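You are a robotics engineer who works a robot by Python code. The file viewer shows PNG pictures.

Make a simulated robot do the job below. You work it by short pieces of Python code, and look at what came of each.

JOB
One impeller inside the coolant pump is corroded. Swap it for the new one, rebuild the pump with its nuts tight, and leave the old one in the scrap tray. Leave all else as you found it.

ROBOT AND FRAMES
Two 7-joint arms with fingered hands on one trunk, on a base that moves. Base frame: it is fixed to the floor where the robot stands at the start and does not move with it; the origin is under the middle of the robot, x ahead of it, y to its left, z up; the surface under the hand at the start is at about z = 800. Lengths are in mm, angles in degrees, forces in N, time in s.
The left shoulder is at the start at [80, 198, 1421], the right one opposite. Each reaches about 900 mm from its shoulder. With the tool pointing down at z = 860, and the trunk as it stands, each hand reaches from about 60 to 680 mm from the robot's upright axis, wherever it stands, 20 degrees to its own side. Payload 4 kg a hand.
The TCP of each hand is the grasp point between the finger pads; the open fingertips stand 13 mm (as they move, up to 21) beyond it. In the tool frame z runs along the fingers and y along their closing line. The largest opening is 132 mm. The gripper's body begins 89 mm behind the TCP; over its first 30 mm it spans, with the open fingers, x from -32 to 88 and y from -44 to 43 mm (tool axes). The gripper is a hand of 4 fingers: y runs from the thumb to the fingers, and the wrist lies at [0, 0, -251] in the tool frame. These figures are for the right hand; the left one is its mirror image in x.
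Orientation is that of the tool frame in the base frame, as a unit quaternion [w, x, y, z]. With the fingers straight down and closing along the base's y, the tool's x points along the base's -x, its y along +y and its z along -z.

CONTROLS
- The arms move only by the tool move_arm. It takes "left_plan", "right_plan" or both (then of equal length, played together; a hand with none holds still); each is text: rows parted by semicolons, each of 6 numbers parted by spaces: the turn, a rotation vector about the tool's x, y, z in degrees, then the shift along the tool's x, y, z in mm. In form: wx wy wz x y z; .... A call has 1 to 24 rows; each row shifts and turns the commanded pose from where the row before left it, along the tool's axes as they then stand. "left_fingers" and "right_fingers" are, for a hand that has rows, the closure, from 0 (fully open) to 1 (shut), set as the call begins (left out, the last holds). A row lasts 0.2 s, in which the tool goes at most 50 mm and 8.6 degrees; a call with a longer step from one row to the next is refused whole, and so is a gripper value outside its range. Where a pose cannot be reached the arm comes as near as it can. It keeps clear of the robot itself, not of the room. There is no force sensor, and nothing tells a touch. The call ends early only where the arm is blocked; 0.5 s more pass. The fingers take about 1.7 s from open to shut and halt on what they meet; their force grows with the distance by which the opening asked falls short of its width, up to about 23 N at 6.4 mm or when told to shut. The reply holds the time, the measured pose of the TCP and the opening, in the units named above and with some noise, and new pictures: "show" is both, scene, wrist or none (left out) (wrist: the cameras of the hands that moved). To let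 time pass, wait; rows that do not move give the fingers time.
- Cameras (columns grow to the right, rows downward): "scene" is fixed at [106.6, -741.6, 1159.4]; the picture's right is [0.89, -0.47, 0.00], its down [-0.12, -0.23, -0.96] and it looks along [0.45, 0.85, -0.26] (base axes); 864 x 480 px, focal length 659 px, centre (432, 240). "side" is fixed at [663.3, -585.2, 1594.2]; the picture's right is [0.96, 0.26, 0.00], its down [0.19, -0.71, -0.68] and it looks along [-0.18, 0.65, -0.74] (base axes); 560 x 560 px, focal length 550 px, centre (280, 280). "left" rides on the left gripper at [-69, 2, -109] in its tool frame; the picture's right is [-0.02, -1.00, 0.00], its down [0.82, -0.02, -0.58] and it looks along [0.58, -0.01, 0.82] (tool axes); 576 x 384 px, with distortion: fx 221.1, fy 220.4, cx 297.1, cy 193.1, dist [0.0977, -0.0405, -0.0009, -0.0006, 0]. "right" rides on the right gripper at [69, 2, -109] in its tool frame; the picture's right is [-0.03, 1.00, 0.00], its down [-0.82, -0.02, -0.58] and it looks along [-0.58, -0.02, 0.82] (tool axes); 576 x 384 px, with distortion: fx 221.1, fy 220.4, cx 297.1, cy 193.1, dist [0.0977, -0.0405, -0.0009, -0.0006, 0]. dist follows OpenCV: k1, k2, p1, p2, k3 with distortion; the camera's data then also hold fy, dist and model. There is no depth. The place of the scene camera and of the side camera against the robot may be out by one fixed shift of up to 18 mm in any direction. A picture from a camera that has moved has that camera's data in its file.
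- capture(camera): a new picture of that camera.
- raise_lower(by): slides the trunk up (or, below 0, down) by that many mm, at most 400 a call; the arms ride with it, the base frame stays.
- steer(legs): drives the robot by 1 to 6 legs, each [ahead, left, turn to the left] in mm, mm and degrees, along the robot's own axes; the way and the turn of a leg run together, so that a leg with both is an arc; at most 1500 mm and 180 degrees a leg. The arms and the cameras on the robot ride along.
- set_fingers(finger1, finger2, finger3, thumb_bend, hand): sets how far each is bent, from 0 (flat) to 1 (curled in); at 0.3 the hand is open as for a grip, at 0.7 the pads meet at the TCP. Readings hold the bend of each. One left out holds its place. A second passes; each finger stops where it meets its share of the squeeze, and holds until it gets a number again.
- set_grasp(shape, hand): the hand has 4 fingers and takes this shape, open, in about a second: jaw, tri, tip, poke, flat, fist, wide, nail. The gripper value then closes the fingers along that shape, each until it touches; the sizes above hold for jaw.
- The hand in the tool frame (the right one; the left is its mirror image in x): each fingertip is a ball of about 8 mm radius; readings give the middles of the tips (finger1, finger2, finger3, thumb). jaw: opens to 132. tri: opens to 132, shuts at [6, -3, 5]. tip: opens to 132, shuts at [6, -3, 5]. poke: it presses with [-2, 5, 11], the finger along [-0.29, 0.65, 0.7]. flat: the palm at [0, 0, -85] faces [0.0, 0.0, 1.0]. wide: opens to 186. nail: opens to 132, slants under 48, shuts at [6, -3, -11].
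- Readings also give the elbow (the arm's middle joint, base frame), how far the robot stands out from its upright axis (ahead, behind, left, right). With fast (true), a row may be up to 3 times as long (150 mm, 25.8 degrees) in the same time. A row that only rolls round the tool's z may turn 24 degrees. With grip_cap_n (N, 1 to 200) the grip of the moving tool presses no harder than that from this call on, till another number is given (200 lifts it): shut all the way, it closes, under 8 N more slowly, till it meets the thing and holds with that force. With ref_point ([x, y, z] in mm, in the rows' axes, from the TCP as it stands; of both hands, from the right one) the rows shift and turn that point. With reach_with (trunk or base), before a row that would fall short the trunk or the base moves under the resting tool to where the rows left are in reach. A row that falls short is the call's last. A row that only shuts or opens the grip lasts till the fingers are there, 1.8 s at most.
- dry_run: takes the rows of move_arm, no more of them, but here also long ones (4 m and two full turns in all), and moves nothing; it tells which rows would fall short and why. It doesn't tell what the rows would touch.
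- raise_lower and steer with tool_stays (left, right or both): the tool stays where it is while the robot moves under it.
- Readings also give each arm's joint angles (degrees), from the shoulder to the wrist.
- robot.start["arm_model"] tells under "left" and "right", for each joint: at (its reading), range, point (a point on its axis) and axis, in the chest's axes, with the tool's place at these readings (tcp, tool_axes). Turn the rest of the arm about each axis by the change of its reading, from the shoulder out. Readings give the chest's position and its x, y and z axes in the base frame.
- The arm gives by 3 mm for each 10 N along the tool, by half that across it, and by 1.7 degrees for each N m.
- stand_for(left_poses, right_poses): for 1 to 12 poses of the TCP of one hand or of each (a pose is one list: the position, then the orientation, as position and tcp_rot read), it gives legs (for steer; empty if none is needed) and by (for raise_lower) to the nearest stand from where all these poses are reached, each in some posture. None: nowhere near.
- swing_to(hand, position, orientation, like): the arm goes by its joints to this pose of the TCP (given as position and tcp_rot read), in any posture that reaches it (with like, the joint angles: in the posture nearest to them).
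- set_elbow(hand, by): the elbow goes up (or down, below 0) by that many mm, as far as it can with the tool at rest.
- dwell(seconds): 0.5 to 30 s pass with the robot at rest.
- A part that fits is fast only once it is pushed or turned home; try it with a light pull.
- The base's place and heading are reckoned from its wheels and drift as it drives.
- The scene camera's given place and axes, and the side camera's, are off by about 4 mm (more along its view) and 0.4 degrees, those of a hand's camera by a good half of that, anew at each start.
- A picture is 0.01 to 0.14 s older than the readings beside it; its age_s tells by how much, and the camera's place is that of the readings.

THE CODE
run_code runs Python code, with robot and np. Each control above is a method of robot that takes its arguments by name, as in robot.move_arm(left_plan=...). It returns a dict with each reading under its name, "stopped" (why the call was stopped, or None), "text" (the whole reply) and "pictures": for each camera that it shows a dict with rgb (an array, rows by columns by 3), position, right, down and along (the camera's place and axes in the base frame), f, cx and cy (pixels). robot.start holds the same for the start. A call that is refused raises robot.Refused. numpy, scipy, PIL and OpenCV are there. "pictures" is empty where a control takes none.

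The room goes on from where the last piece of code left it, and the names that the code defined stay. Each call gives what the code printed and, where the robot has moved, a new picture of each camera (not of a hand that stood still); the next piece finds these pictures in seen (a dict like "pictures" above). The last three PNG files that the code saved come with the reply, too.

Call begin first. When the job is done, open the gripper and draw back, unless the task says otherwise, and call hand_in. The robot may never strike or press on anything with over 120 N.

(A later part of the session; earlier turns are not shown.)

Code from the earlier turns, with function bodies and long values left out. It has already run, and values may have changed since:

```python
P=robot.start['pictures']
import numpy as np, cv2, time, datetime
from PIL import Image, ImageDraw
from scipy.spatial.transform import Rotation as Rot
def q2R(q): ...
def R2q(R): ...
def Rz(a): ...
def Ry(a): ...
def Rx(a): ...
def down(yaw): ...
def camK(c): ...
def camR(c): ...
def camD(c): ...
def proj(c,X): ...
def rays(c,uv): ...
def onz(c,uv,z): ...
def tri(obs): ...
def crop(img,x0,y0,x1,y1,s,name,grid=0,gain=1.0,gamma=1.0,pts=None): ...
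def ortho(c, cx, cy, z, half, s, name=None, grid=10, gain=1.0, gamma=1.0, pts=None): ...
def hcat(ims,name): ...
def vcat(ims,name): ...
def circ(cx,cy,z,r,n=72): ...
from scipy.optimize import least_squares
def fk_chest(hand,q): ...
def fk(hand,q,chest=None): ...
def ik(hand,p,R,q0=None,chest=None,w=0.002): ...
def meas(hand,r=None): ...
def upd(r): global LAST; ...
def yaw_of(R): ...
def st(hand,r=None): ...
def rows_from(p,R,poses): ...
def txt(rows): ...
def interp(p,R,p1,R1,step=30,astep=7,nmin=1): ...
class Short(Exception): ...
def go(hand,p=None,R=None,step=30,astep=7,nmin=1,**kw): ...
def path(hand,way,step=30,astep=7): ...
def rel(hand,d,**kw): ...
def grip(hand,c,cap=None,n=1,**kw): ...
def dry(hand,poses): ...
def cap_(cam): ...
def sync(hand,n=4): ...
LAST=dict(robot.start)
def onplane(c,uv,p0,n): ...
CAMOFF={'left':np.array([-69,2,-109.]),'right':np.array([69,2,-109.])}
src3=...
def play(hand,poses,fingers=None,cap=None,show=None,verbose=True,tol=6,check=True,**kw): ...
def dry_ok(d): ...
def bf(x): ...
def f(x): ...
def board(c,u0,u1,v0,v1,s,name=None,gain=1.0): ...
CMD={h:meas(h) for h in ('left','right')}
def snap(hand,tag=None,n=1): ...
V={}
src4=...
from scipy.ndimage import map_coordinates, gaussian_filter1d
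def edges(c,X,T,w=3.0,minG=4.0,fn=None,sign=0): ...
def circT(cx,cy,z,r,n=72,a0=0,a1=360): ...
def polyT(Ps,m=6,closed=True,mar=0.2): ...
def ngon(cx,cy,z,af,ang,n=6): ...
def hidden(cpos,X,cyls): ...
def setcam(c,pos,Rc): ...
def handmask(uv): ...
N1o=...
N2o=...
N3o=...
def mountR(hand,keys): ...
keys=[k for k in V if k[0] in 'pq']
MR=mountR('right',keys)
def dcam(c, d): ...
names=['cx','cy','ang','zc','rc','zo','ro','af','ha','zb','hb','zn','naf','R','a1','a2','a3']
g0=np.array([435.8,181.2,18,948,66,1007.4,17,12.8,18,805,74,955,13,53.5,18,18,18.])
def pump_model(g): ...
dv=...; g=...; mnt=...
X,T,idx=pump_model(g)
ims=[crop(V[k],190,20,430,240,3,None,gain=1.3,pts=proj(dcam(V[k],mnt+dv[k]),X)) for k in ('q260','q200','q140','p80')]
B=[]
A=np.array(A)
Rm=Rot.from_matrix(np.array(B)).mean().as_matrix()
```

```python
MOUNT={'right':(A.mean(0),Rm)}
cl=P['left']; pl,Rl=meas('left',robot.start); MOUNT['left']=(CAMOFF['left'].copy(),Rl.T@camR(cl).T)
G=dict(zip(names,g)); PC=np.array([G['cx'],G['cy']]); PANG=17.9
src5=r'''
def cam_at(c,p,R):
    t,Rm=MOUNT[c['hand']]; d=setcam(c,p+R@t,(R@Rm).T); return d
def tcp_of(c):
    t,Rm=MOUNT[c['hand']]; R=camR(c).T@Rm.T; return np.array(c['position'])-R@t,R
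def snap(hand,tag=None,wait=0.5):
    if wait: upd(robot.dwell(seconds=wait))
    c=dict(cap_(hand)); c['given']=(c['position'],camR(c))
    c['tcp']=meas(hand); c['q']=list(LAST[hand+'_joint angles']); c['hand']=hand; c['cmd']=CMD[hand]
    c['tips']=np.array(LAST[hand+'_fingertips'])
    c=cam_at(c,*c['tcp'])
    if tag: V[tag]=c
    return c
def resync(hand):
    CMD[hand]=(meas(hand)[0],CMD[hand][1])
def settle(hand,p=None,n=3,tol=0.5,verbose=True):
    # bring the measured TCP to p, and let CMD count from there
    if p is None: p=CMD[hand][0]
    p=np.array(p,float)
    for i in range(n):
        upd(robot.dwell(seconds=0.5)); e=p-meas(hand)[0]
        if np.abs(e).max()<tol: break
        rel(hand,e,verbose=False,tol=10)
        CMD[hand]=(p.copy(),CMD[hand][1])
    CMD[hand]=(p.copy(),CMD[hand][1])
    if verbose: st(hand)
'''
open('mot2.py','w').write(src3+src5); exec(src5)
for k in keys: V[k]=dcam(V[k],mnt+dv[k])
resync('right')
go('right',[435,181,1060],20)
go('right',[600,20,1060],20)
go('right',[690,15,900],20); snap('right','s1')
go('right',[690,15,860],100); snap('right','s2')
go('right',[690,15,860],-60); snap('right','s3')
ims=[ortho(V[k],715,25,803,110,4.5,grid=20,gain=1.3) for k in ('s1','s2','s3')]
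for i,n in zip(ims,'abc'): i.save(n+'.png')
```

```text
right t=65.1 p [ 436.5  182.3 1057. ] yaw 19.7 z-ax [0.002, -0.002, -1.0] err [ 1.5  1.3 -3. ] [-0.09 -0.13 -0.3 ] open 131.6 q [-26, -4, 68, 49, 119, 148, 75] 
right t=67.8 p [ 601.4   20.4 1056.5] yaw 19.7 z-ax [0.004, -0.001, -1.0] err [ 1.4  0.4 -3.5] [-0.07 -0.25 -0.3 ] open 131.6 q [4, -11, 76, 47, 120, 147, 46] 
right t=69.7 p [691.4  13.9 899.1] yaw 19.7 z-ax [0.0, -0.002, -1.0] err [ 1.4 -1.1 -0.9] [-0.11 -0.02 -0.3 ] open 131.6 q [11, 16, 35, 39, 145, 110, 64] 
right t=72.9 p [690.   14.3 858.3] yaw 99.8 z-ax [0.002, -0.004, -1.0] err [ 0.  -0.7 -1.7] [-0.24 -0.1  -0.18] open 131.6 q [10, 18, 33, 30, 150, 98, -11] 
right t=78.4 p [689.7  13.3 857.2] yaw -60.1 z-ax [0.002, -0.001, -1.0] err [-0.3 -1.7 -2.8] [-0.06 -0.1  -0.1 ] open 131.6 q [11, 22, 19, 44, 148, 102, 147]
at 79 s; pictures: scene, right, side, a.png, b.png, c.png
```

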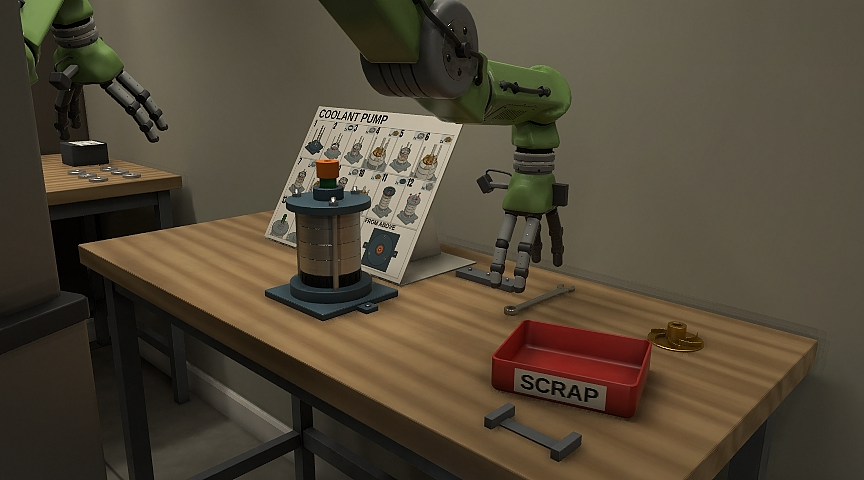

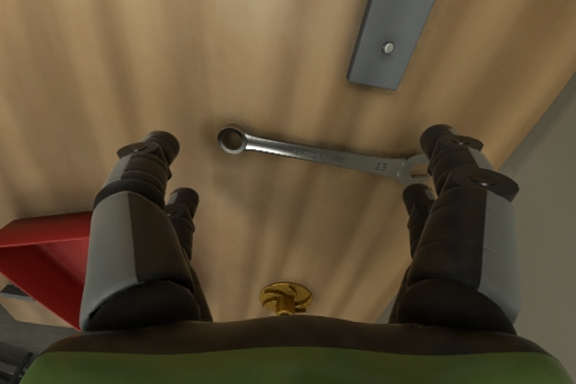

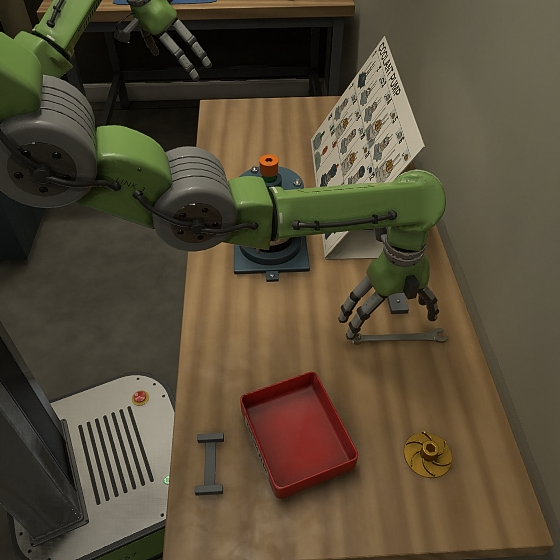

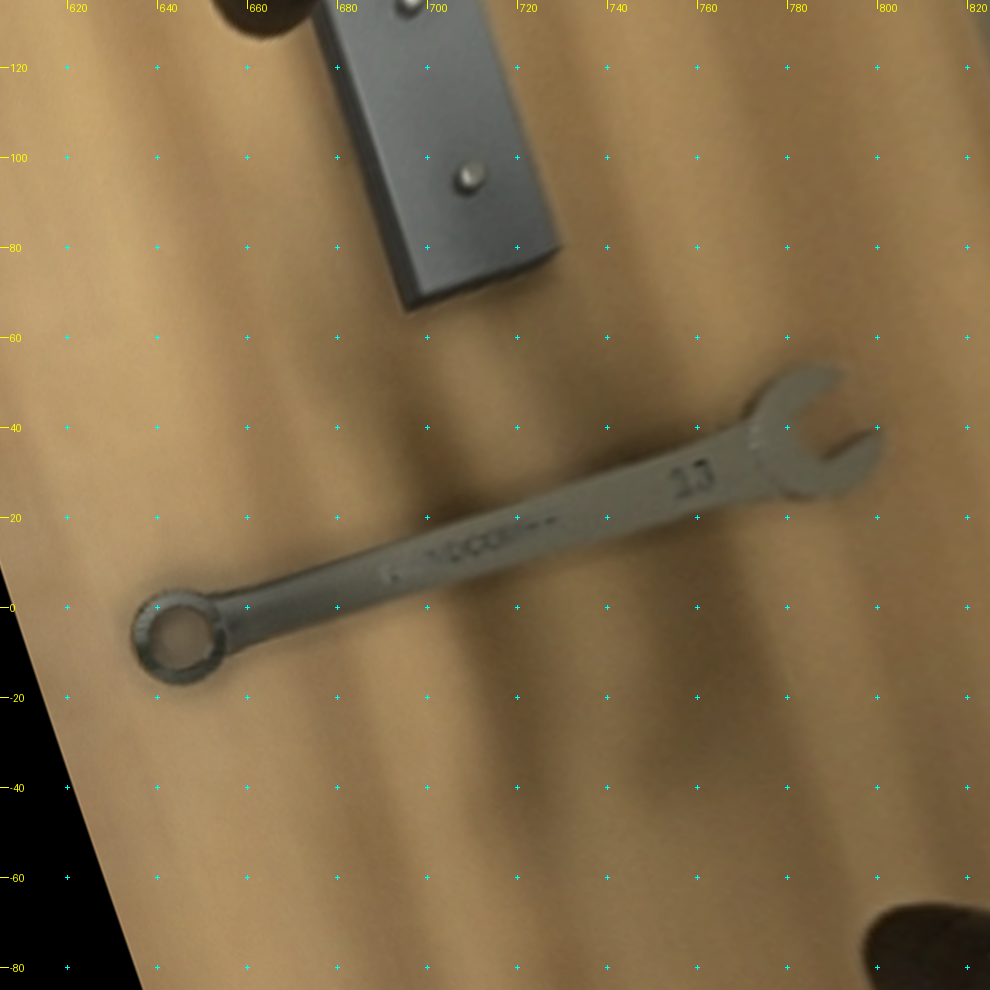

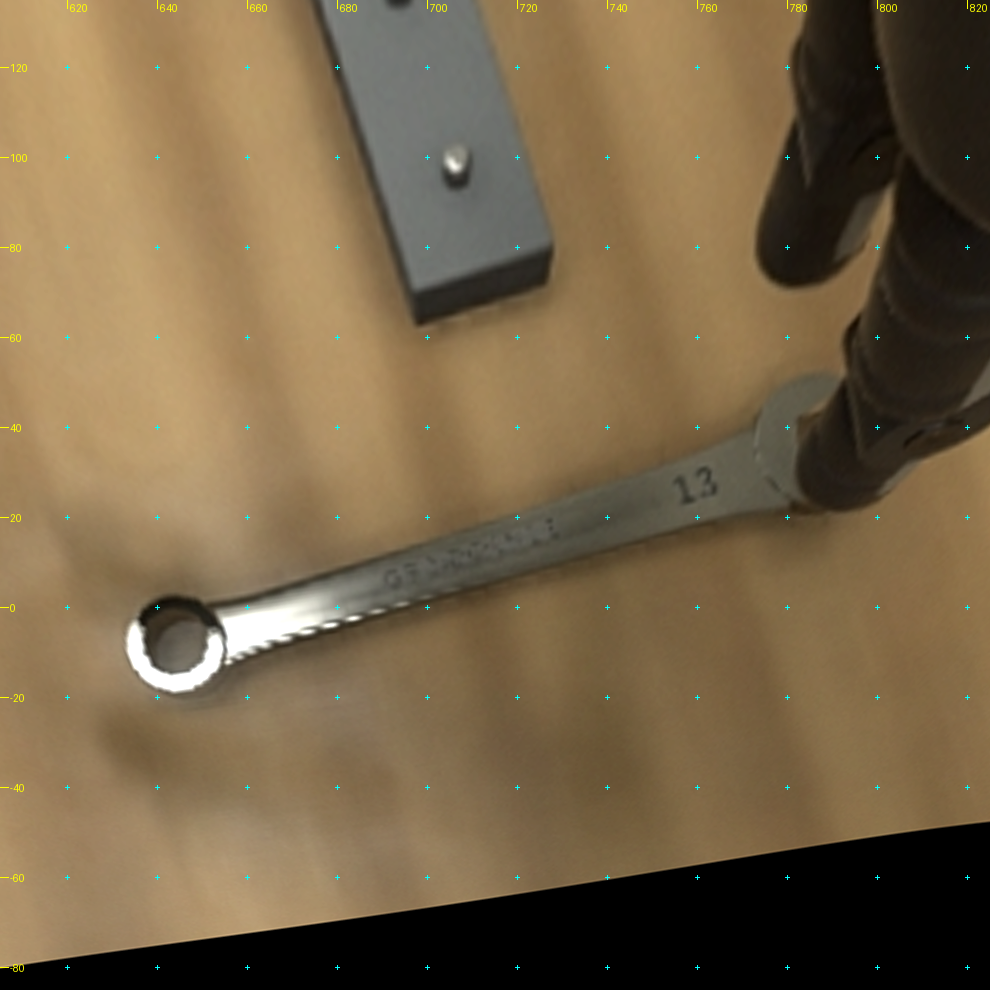

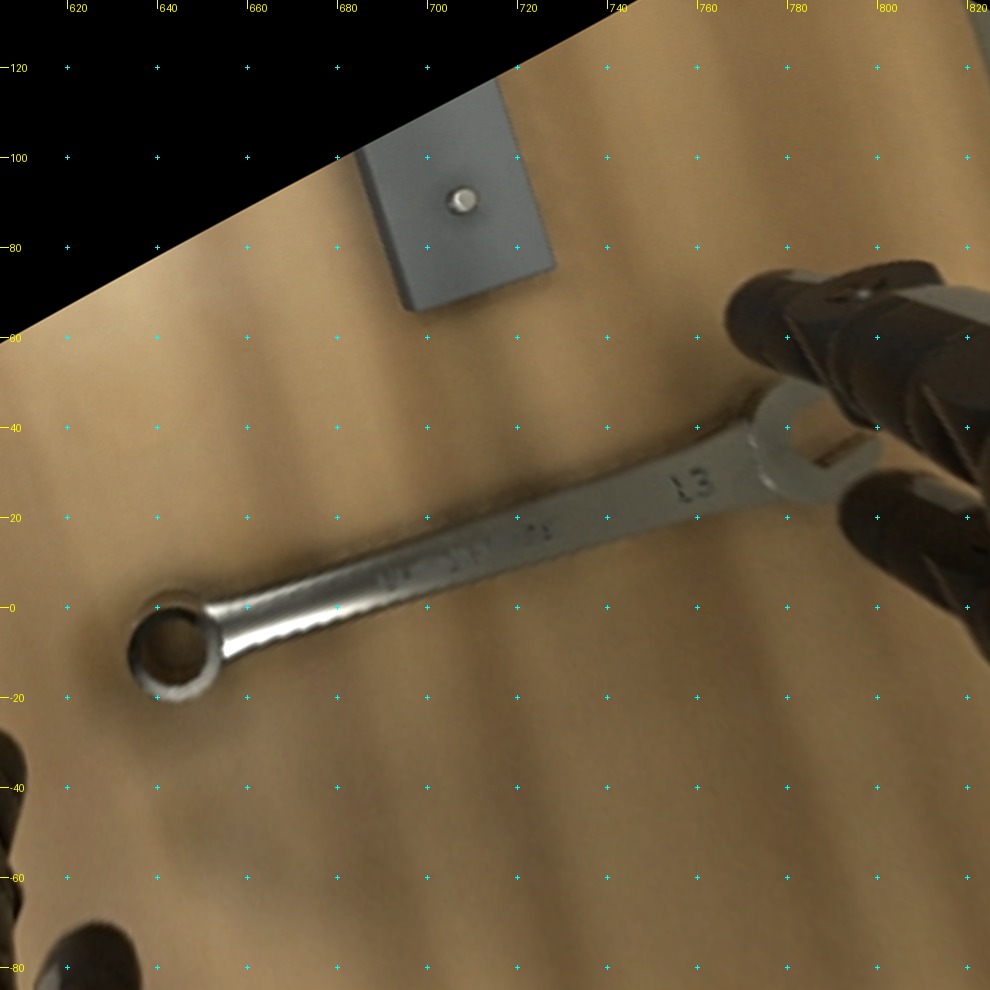

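```python
go('right',[600,-20,900],20)
ims=[];ims2=[]
for shp in ('nail','tip','tri','jaw'):
    r=upd(robot.set_grasp(shape=shp,hand='right'))
    for cl_ in (0.3,0.6,0.7,0.8,0.9,1.0):
        r=grip('right',cl_,verbose=False)
        print(shp,cl_,r['right_opening'],r['right_bend'],r['right_fingertips'])
        if cl_==0.8:
            c=snap('right','shape_'+shp); ims.append(crop(c,130,80,470,340,2,None,gain=1.8,gamma=0.8))
            s_=cap_('scene'); u=proj(s_,meas('right')[0])[0].astype(int); ims2.append(crop(s_,u[0]-45,u[1]-90,u[0]+55,u[1]+20,3.6,None,gain=1.5))
vcat([hcat(ims[:2],None),hcat(ims[2:4],None)],'a.png'); hcat(ims2,'b.png')
```

```text
right t=81.7 p [600.5 -21.9 897.6] yaw 20.0 z-ax [0.004, 0.001, -1.0] err [ 0.5 -1.9 -2.4] [ 0.04 -0.23  0.04] open 131.6 q [9, -8, 44, 63, 138, 122, 59] 
nail 0.3 87.2 [0.44, 0.44, 0.44, 0.43] [[17.5, 52.2, 4.9], [-18.0, 51.9, 5.0], [-17.6, -51.6, 4.8], [18.4, -53.0, 5.0]]
nail 0.6 52.4 [0.57, 0.57, 0.57, 0.4] [[17.7, 34.4, -7.9], [-18.2, 33.9, -8.2], [-17.9, -33.1, -7.3], [18.2, -33.7, -7.5]]
nail 0.7 40.5 [0.62, 0.62, 0.62, 0.45] [[17.9, 28.0, -10.4], [-18.1, 28.2, -11.3], [-17.8, -28.3, -10.0], [18.0, -29.1, -11.4]]
nail 0.8 25.2 [0.68, 0.68, 0.67, 0.52] [[18.1, 19.7, -10.6], [-18.8, 20.1, -10.6], [-18.0, -20.7, -10.8], [18.2, -21.2, -11.2]]
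nail 0.9 11.7 [0.72, 0.72, 0.72, 0.56] [[17.7, 13.0, -10.7], [-18.0, 12.5, -11.4], [-17.2, -13.0, -11.3], [18.4, -14.3, -11.6]]
nail 1.0 0.0 [0.76, 0.76, 0.76, 0.86] [[17.5, 4.8, -12.4], [-17.9, 4.9, -11.7], [-17.7, -4.1, -12.2], [17.7, -5.4, -12.6]]
tip 0.3 88.9 [0.42, 0.42, 0.42, 0.44] [[18.2, 52.6, 6.2], [-18.0, 53.4, 6.3], [-18.3, -54.4, 4.8], [18.1, -52.9, 4.7]]
tip 0.6 48.7 [0.57, 0.57, 0.57, 0.55] [[18.0, 31.1, 5.0], [-18.4, 31.5, 4.1], [-18.3, -29.9, 5.3], [17.9, -33.4, 5.2]]
tip 0.7 38.5 [0.58, 0.59, 0.59, 0.58] [[17.8, 26.9, 5.2], [-18.1, 26.8, 4.9], [-18.3, -27.0, 4.9], [17.7, -27.0, 5.0]]
tip 0.8 24.6 [0.64, 0.64, 0.64, 0.62] [[17.9, 17.4, 4.3], [-18.4, 18.2, 5.7], [-17.8, -19.3, 4.5], [18.1, -19.9, 5.2]]
tip 0.9 12.8 [0.67, 0.67, 0.67, 0.66] [[18.4, 12.9, 4.5], [-18.0, 13.5, 5.4], [-17.3, -12.7, 5.2], [18.5, -14.0, 4.9]]
tip 1.0 0.0 [0.71, 0.71, 0.71, 0.7] [[17.5, 5.2, 5.0], [-18.3, 4.7, 4.8], [-17.6, -4.6, 4.4], [17.3, -4.0, 4.8]]
tri 0.3 88.2 [0.42, 0.42, 0.42, 0.44] [[17.2, 53.9, 5.8], [-17.6, 54.3, 5.7], [-17.7, -54.1, 4.9], [18.0, -53.9, 4.6]]
tri 0.6 52.8 [0.55, 0.55, 0.55, 0.54] [[18.9, 33.3, 4.7], [-17.7, 34.2, 4.6], [-17.5, -33.7, 4.6], [17.8, -35.2, 4.8]]
tri 0.7 39.4 [0.59, 0.58, 0.59, 0.58] [[18.8, 27.1, 5.7], [-17.8, 26.8, 5.0], [-17.6, -26.3, 5.0], [17.9, -27.8, 6.2]]
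tri 0.8 22.9 [0.66, 0.65, 0.65, 0.63] [[17.6, 15.8, 4.6], [-18.0, 17.3, 3.5], [-17.8, -16.8, 4.0], [17.8, -18.4, 3.0]]
tri 0.9 13.8 [0.66, 0.66, 0.67, 0.66] [[17.7, 13.9, 4.5], [-18.2, 13.8, 4.8], [-17.8, -13.9, 4.6], [17.2, -13.4, 4.9]]
tri 1.0 0.0 [0.71, 0.71, 0.71, 0.71] [[18.2, 7.3, 4.4], [-18.4, 6.2, 5.3], [-17.7, -5.8, 5.0], [18.1, -5.0, 3.4]]
jaw 0.3 91.4 [0.43, 0.43, 0.43, 0.42] [[17.9, 51.9, 6.1], [-17.8, 52.0, 5.9], [-18.1, -52.4, 6.3], [18.4, -54.9, 6.2]]
jaw 0.6 51.1 [0.55, 0.54, 0.54, 0.54] [[18.4, 32.4, 4.7], [-17.6, 34.6, 5.1], [-18.6, -34.3, 6.4], [17.8, -34.6, 5.6]]
jaw 0.7 39.3 [0.58, 0.58, 0.58, 0.58] [[17.4, 28.5, 5.9], [-17.7, 27.9, 5.0], [-18.9, -28.5, 6.1], [17.9, -28.1, 5.8]]
jaw 0.8 26.6 [0.63, 0.63, 0.63, 0.62] [[18.0, 19.7, 4.7], [-17.7, 20.4, 4.7], [-17.9, -19.5, 5.1], [18.5, -20.2, 5.1]]
jaw 0.9 12.2 [0.71, 0.7, 0.7, 0.67] [[18.1, 7.9, 3.1], [-17.8, 9.5, 2.9], [-18.0, -9.0, 3.6], [19.0, -11.0, 2.7]]
jaw 1.0 0.0 [0.71, 0.71, 0.71, 0.7] [[17.8, 6.5, 5.8], [-17.9, 5.4, 5.7], [-17.2, -5.2, 4.6], [18.6, -4.4, 4.3]]
at 118 s; pictures: scene, right, side, a.png, b.png
```

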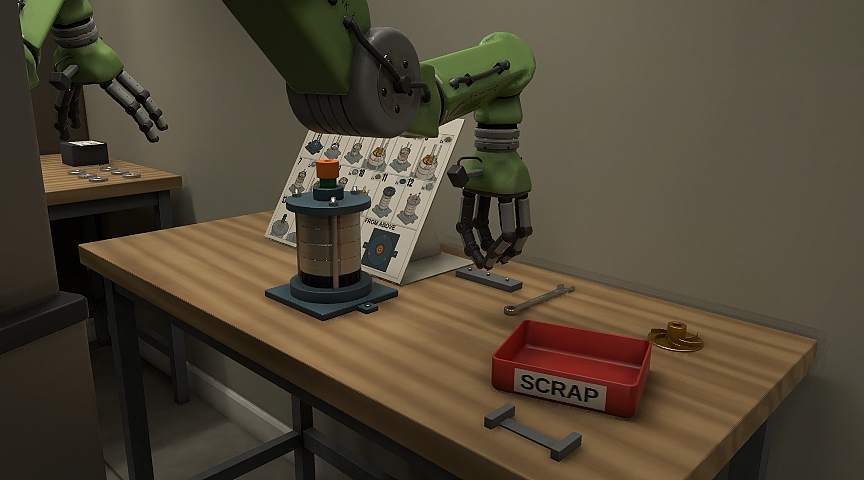

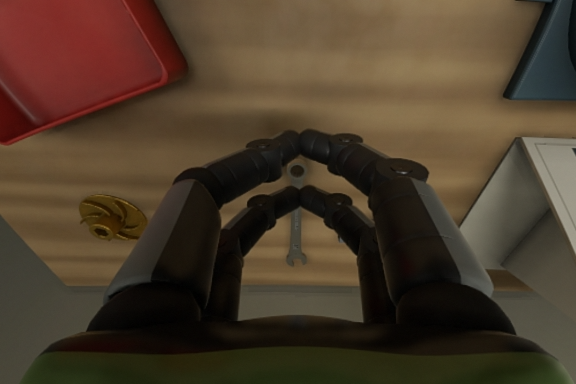

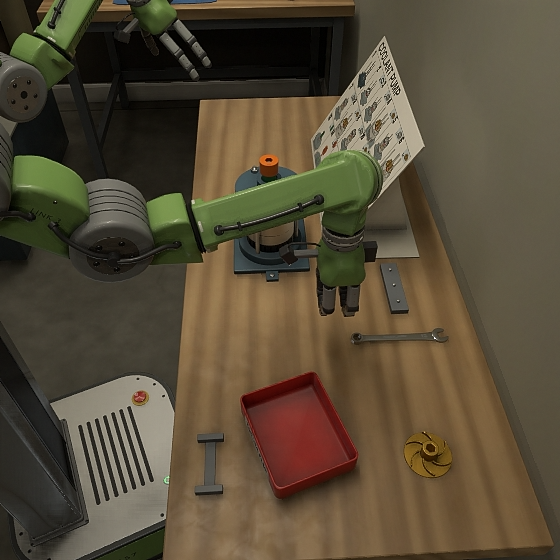

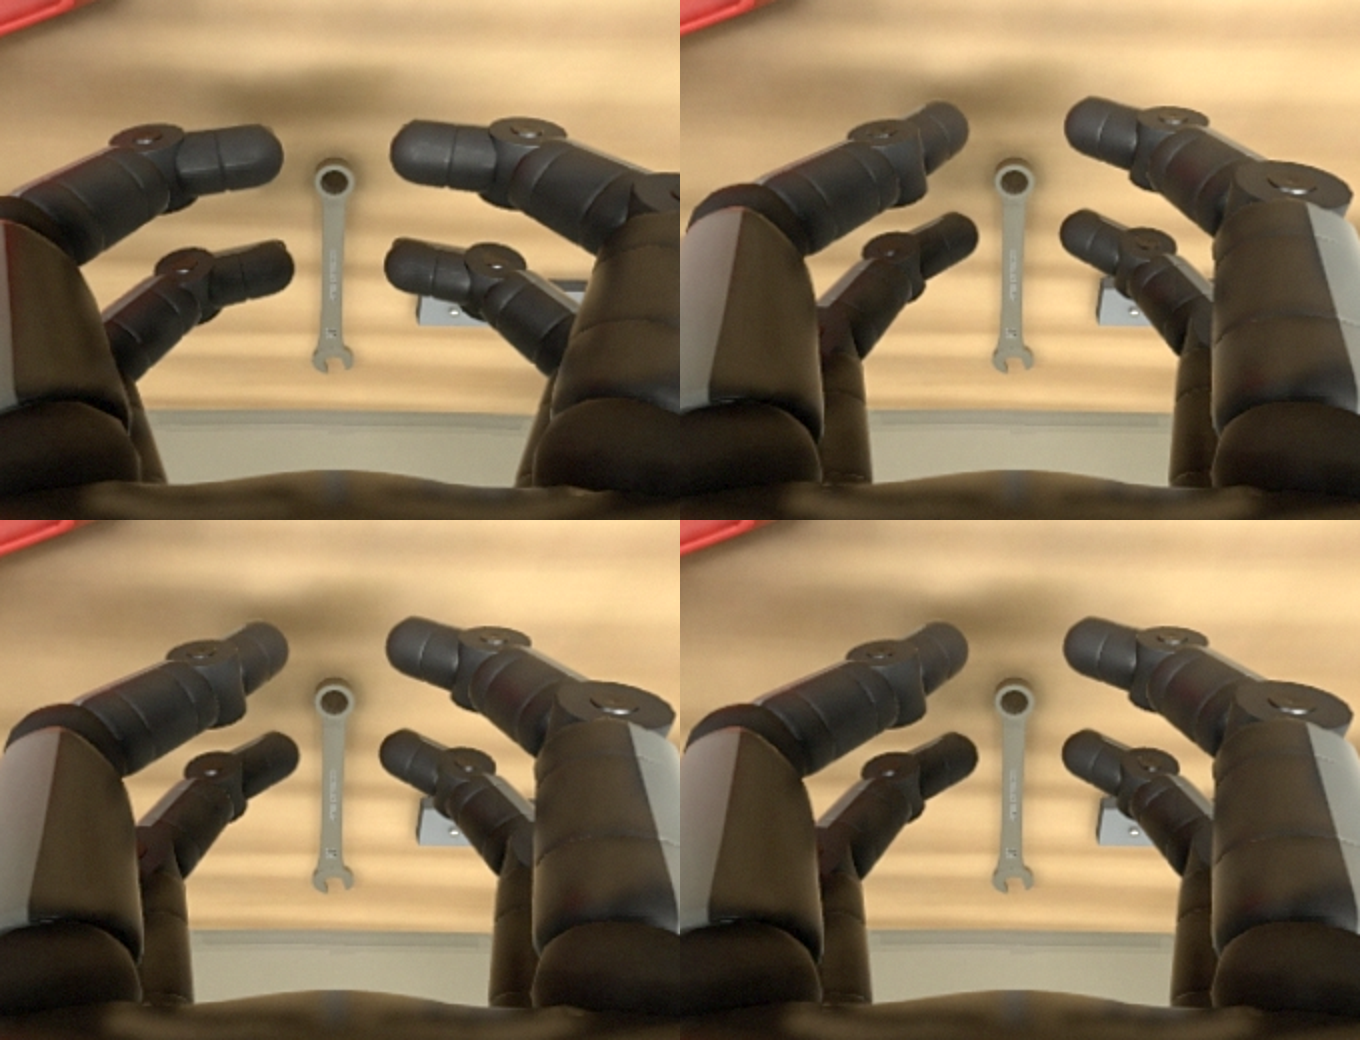

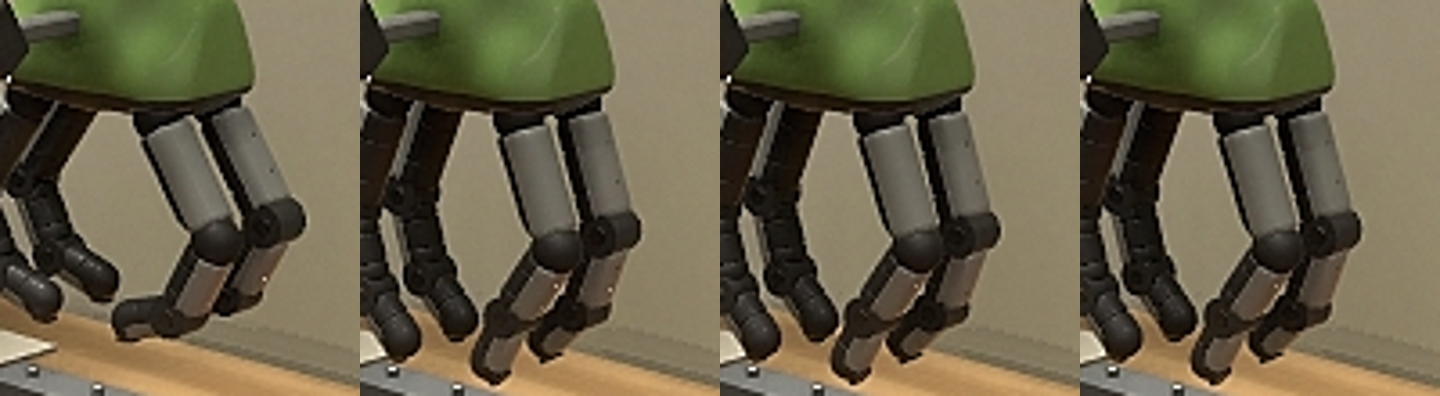

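```python
t0=time.time()
grip('right',0.0)
def leftview(az,tilt): return Rz(az)@Ry(-tilt)@down(180)
resync('left')
def az(a): return np.array([np.cos(np.radians(a)),np.sin(np.radians(a)),0])
PCz=lambda z: np.array([PC[0],PC[1],z])
p=PCz(985)-130*az(-15)
print(ik('left',p,leftview(-15,40)))
go('left',[230,330,1030],leftview(15,30))
go('left',p,leftview(-15,40)); c=snap('left','L1')
crop(c,150,0,450,300,3.5,'a.png',grid=20,gain=1.4,pts=proj(c,pump_model(g)[0]))
print(time.time()-t0)
```

```text
right t=119.2 p [600.9 -21.8 897.3] yaw 19.7 z-ax [0.0, 0.0, -1.0] err [ 0.9 -1.8 -2.7] [ 0.   0.  -0.3] open 131.8 q [9, -8, 44, 63, 138, 122, 59] 
(array([   9.7 ,  -34.72,   35.38,  107.24,   69.6 , -107.16, -114.95]), np.float64(5.790230159686689e-05), np.float64(3.953844008060069e-05))
left t=121.0 p [ 228.6  330.4 1032.8] yaw -165.1 z-ax [0.484, 0.127, -0.866] err [-1.4  0.4  2.8] [-0.05 -0.04 -0.15] open 131.7 q [24, -36, 47, 109, 64, -122, -89] 
left t=122.5 p [308.  217.  984.7] yaw 165.1 z-ax [0.619, -0.168, -0.767] err [-2.04  2.18 -0.3 ] [-0.15  0.15  0.02] open 131.7 q [10, -35, 36, 108, 70, -108, -115] 
9.331834316253662
at 123 s; pictures: scene, right, left, side, a.png
```

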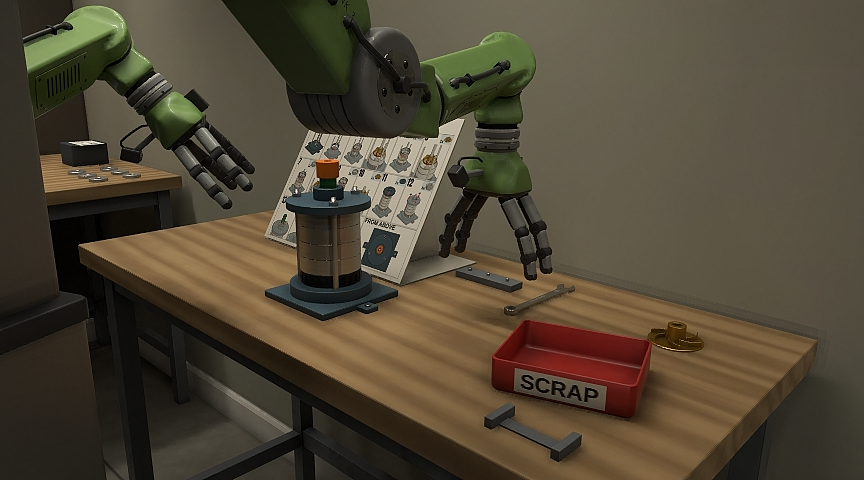

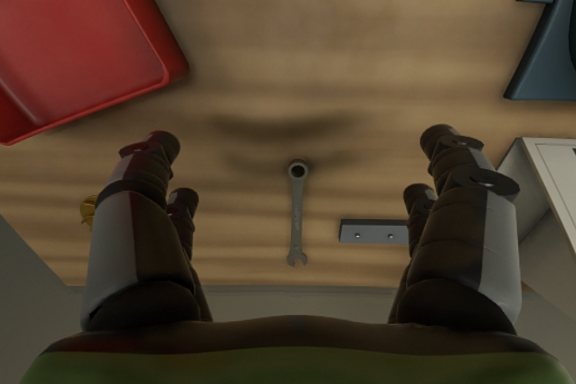

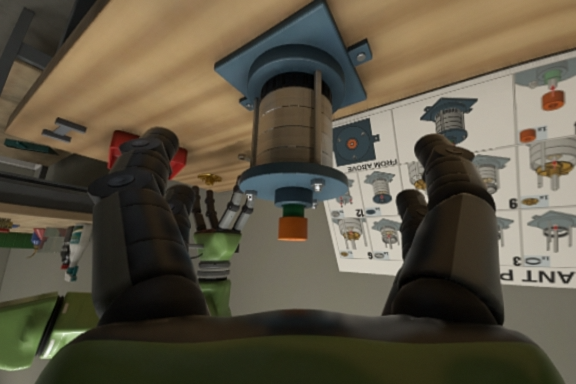

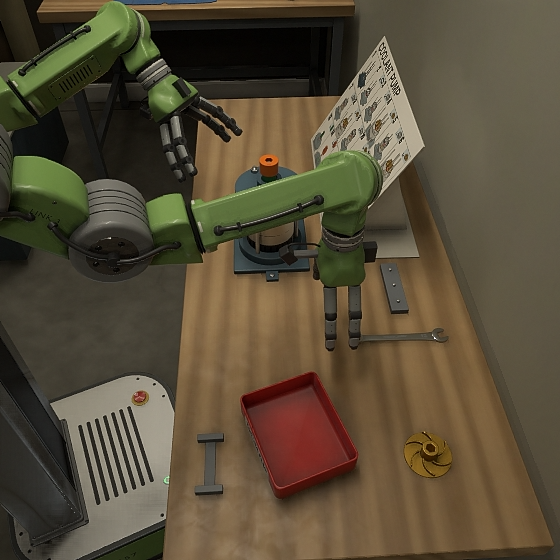

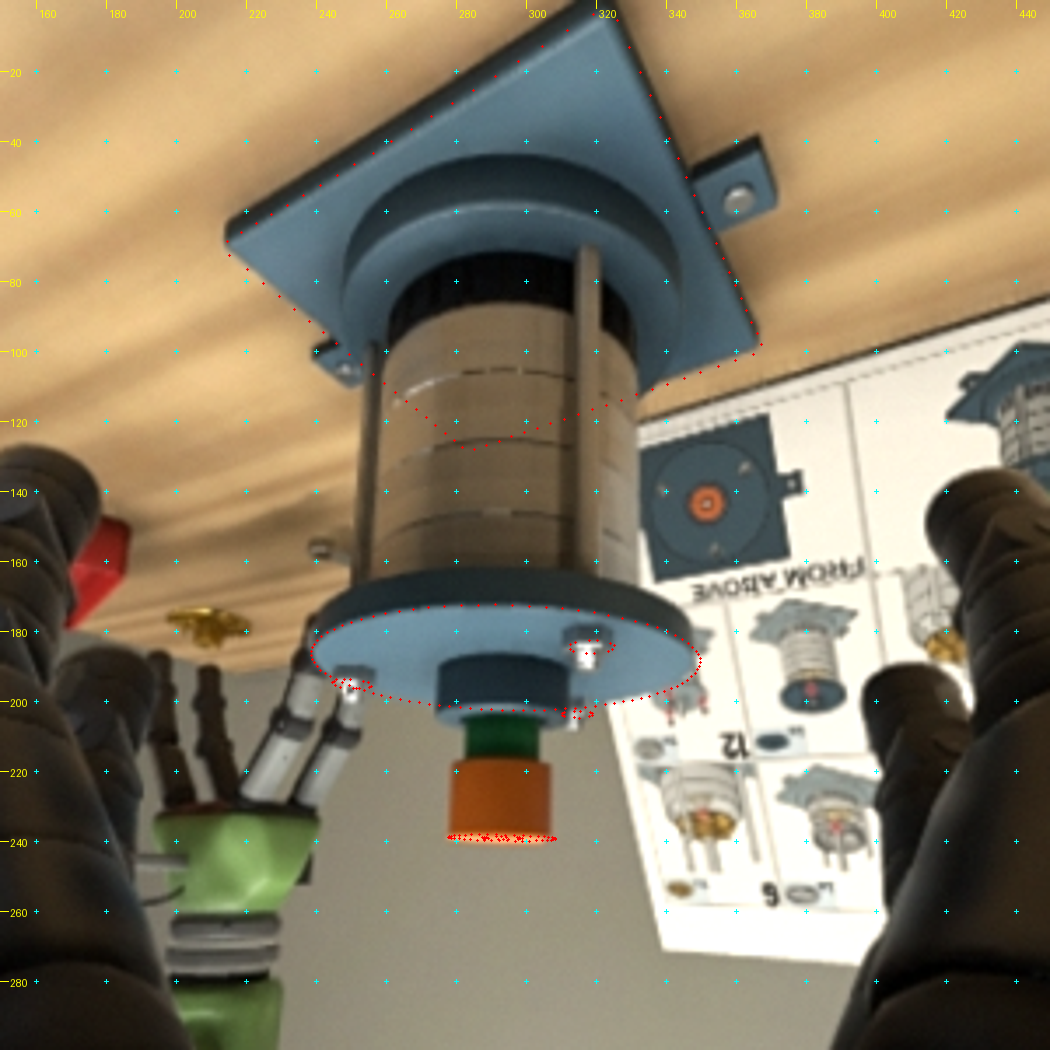

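```python
src6=r'''
def sideview(c,cx,cy,z0,z1,half,s,name=None,grid=10,gain=1.3,gamma=1.0,pts=None,azim=None):
    d=np.array([cx,cy])-np.array(c['position'][:2]); d/=np.linalg.norm(d)
    if azim is not None: d=az(azim)[:2]
    r=np.array([d[1],-d[0],0])
    U,Z=np.meshgrid(np.arange(-half,half,1/s)+.5/s,np.arange(z1,z0,-1/s)-.5/s)
    X=np.array([cx,cy,0])+U.reshape(-1,1)*r+Z.reshape(-1,1)*np.array([0,0,1.])
    w=proj(c,X).astype(np.float32)
    a=cv2.remap(np.asarray(c['rgb']).astype(np.uint8),w[:,0].reshape(U.shape),w[:,1].reshape(U.shape),cv2.INTER_CUBIC)
    a=np.clip(255*(a.astype(float)*gain/255)**gamma,0,255).astype(np.uint8)
    im=Image.fromarray(a); dr=ImageDraw.Draw(im)
    if grid:
        for z in np.arange(np.ceil(z0/grid)*grid,z1,grid):
            py=(z1-z)*s; dr.text((10,py-5),'%g'%z,fill=(255,255,0)); dr.line([(0,py),(8,py)],fill=(255,255,0))
            for u in np.arange(-(half//grid)*grid,half,grid):
                px=(u+half)*s; dr.line([(px-2,py),(px+2,py)],fill=(0,255,255)); dr.line([(px,py-2),(px,py+2)],fill=(0,255,255))
        for u in np.arange(-(half//grid)*grid,half,grid): dr.text(((u+half)*s+2,2),'%g'%u,fill=(255,255,0))
    if pts is not None:
        p=np.array(c['position']); n=np.array([d[0],d[1],0]); o=np.array([cx,cy,0])
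        for q in np.atleast_2d(pts):
            x=p+(q-p)*((o-p)@n)/((q-p)@n); px=((x-o)@r+half)*s; py=(z1-x[2])*s; dr.ellipse([px-1,py-1,px+1,py+1],fill=(255,0,0))
    if name: im.save(name)
    return im
def fitpose(c,X,T,mask=None,ws=(4,2.5,1.5),prior=(1.0,0.15),minG=5,verbose=False):
    d=np.zeros(6); c0=c
    for w in ws:
        e,n,ok,b=edges(dcam(c0,d),X,T,w=w,minG=minG)
        if mask is not None: ok&=mask(e)
        def res(x):
            r_=((proj(dcam(c0,x),X[ok])-e[ok])*n[ok]).sum(1)/0.3
            return np.r_[np.sign(r_)*np.sqrt(np.log1p(r_**2)),x[:3]/prior[0],x[3:]/prior[1]]
        s=least_squares(res,d); d=s.x
    r_=((proj(dcam(c0,d),X[ok])-e[ok])*n[ok]).sum(1)
    if verbose: print('fitpose',d,'n',ok.sum(),'med',np.median(np.abs(r_)).round(2))
    return dcam(c0,d),d
'''
open('mot3.py','w').write(src6); exec(src6)
go('left',PCz(975)-85*az(-15),leftview(-15,45)); snap('left','L2')
go('left',PCz(915)-95*az(-15),leftview(-15,50)); snap('left','L3')
sideview(V['L2'],*PC,920,1025,75,8,'a.png',pts=pump_model(g)[0])
sideview(V['L3'],*PC,780,980,90,5,'b.png',pts=pump_model(g)[0])
```

```text
left t=124.0 p [352.2 204.9 975.7] yaw 165.1 z-ax [0.679, -0.186, -0.71] err [-1.3   1.72  0.7 ] [-0.2   0.33 -0.03] open 131.7 q [4, -31, 32, 104, 67, -96, -118] 
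left t=125.5 p [343.2 207.2 915.1] yaw 164.9 z-ax [0.741, -0.201, -0.641] err [-0.64  1.43  0.1 ] [-0.07 -0.12 -0.11] open 131.7 q [9, -29, 23, 97, 71, -85, -137]
at 126 s; pictures: scene, left, side, a.png, b.png
```

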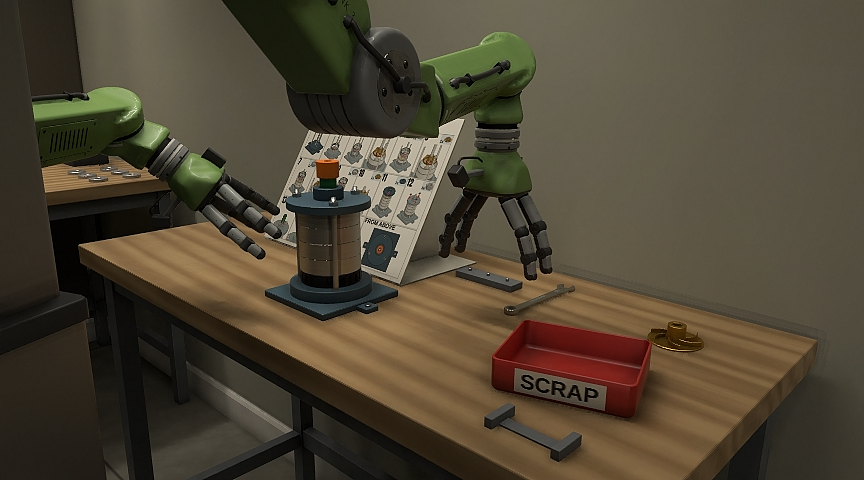

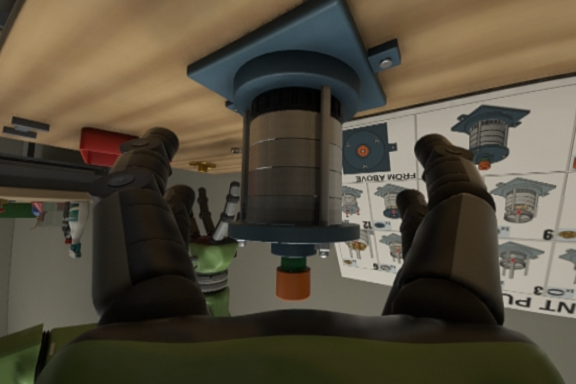

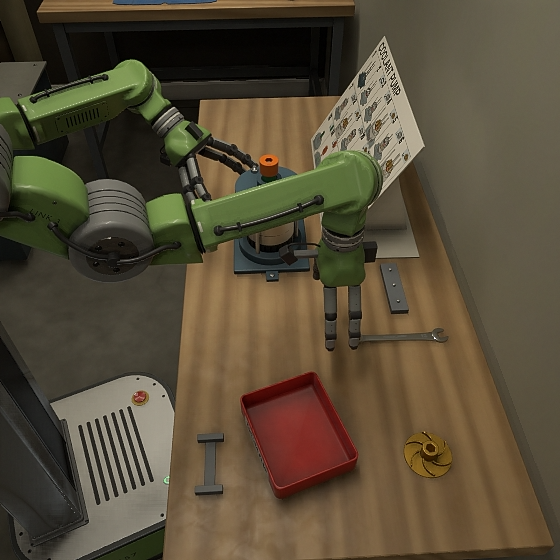

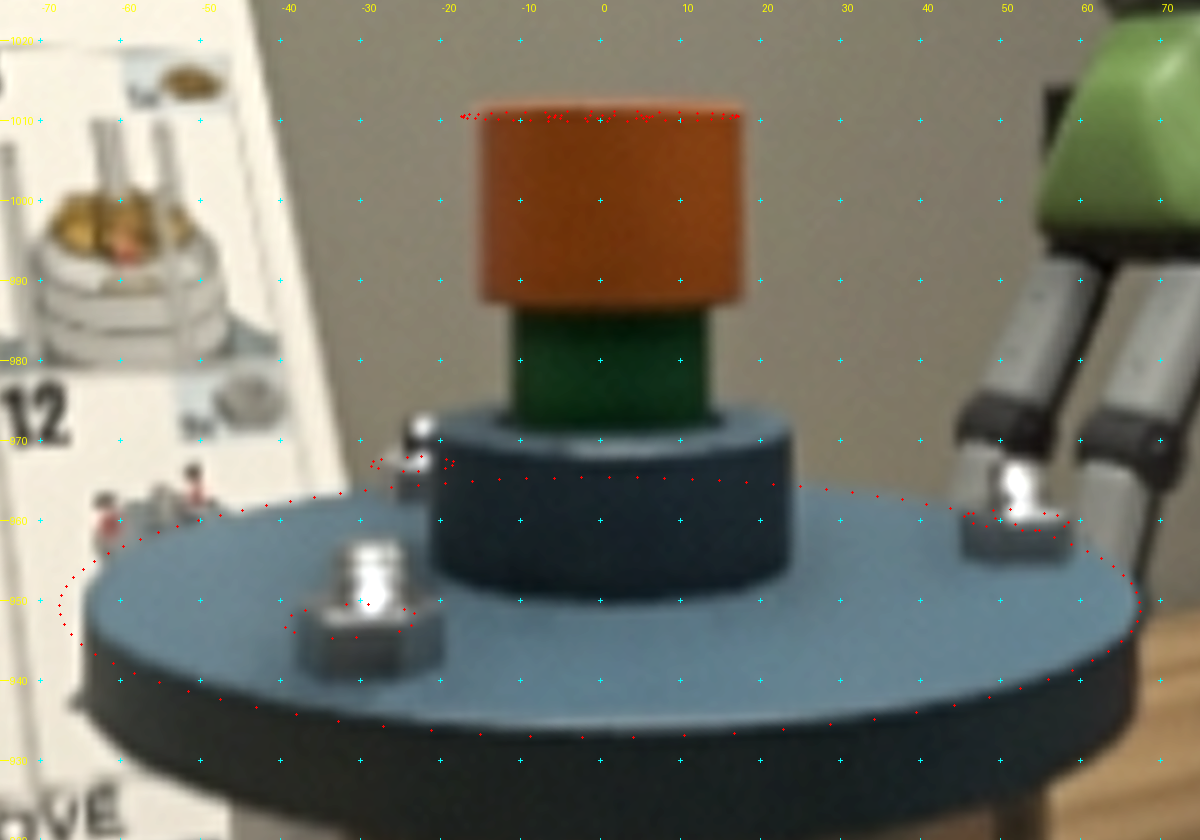

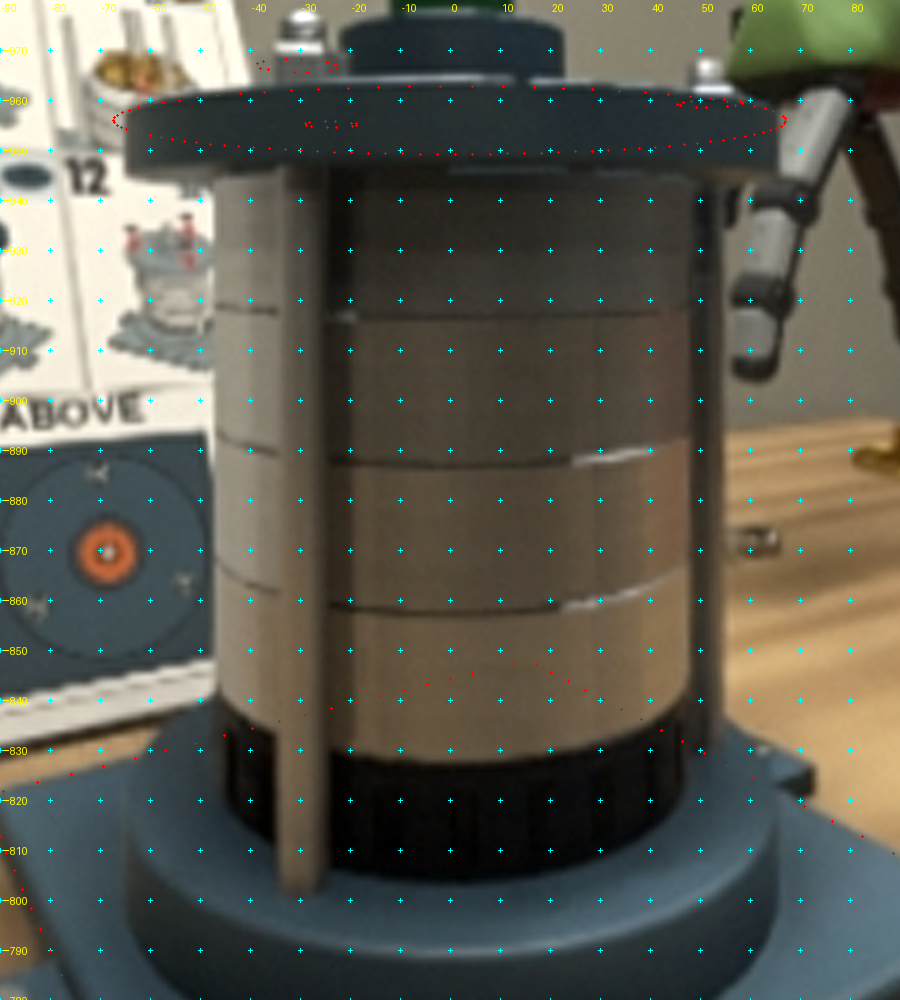

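```python
go('left',PCz(1030)-150*az(-15),leftview(-15,25)); snap('left','L4')
go('left',PCz(1040)-110*az(-45),leftview(-45,10)); snap('left','L5')
go('left',PCz(1000)-170*az(-55),leftview(-55,20)); snap('left','L6')
go('left',[230,400,1030],leftview(-15,15))
resync('right')
go('right',[560,30,1060],20)
for k,(p,yw) in {'r1':([500,70,1050],110),'r2':([440,120,1110],90),'r3':([380,140,1070],40),'r4':([430,250,1080],0),'r5':([490,200,1080],150),'r6':([440,180,1130],100)}.items():
    try:
        go('right',p,yw,tol=8); snap('right',k)
    except Short as e: print(k,e)
ks=[k for k in ['L4','L5','L6','r1','r2','r3','r4','r5','r6'] if k in V]
ims=[crop(V[k],0,0,576,384,0.85,None,gain=1.3,pts=proj(V[k],pump_model(g)[0][::3])) for k in ks]
vcat([hcat(ims[i:i+3],None) for i in range(0,len(ims),3)],'a.png')
```

```text
left t=127.5 p [ 292.   222.2 1028.7] yaw 164.8 z-ax [0.408, -0.106, -0.907] err [ 1.28  2.2  -1.3 ] [ 0.3   0.03 -0.12] open 131.7 q [3, -37, 52, 105, 70, -133, -90] 
left t=130.0 p [ 358.1  260.1 1039. ] yaw 134.9 z-ax [0.126, -0.123, -0.984] err [ 0.28  1.14 -1.  ] [-0.02 -0.18 -0.09] open 131.7 q [-6, -14, 61, 71, 76, -154, -98] 
left t=131.7 p [ 337.5  322.6 1000.5] yaw 125.0 z-ax [0.195, -0.286, -0.938] err [-0.6   2.17  0.5 ] [-0.35  0.05  0.  ] open 131.7 q [8, -5, 51, 63, 82, -148, -124] 
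left t=134.7 p [ 228.3  401.4 1029.8] yaw 165.2 z-ax [0.252, -0.065, -0.966] err [-1.7  1.4 -0.2] [ 0.09 -0.08  0.18] open 131.7 q [24, -18, 63, 71, 74, -146, -104] 
right t=136.6 p [ 559.3   30.1 1059.5] yaw 19.7 z-ax [0.0, 0.0, -1.0] err [-0.7  0.1 -0.5] [ 0.   0.  -0.3] open 131.8 q [-1, -17, 76, 56, 115, 153, 46] 
right t=139.7 p [ 499.9   70.5 1049. ] yaw 110.1 z-ax [0.004, -0.005, -1.0] err [-0.1  0.5 -1. ] [-0.29 -0.22  0.11] open 131.8 q [-11, -26, 88, 48, 123, 144, -27] 
right t=142.1 p [ 438.2  122.4 1108.2] yaw 90.0 z-ax [-0.003, -0.003, -1.0] err [-1.8  2.4 -1.8] [-0.16  0.16  0.  ] open 131.8 q [-22, -20, 94, 43, 108, 162, -11] 
right t=144.8 p [ 379.2  142.1 1068.2] yaw 40.1 z-ax [0.001, -0.002, -1.0] err [-0.8  2.1 -1.8] [-0.11 -0.04  0.13] open 131.8 q [-31, -20, 80, 58, 108, 162, 48] 
right t=147.1 p [ 428.4  250.6 1077.9] yaw 0.0 z-ax [0.0, -0.01, -1.0] err [-1.6  0.6 -2.1] [-0.57  0.    0.  ] open 131.8 q [-30, 17, 53, 43, 118, 149, 98] 
right t=152.6 p [ 489.6  200.2 1078.3] yaw 150.2 z-ax [0.001, -0.002, -1.0] err [-0.4  0.2 -1.7] [-0.14 -0.08  0.2 ] open 131.8 q [-21, 6, 80, 18, 132, 131, -47] 
right t=155.1 p [ 437.7  181.9 1127.7] yaw 99.8 z-ax [-0.003, 0.003, -1.0] err [-2.3  1.9 -2.3] [ 0.15  0.18 -0.18] open 131.8 q [-26, -4, 89, 29, 116, 152, -8]
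at 156 s; pictures: scene, right, left, side, a.png
```

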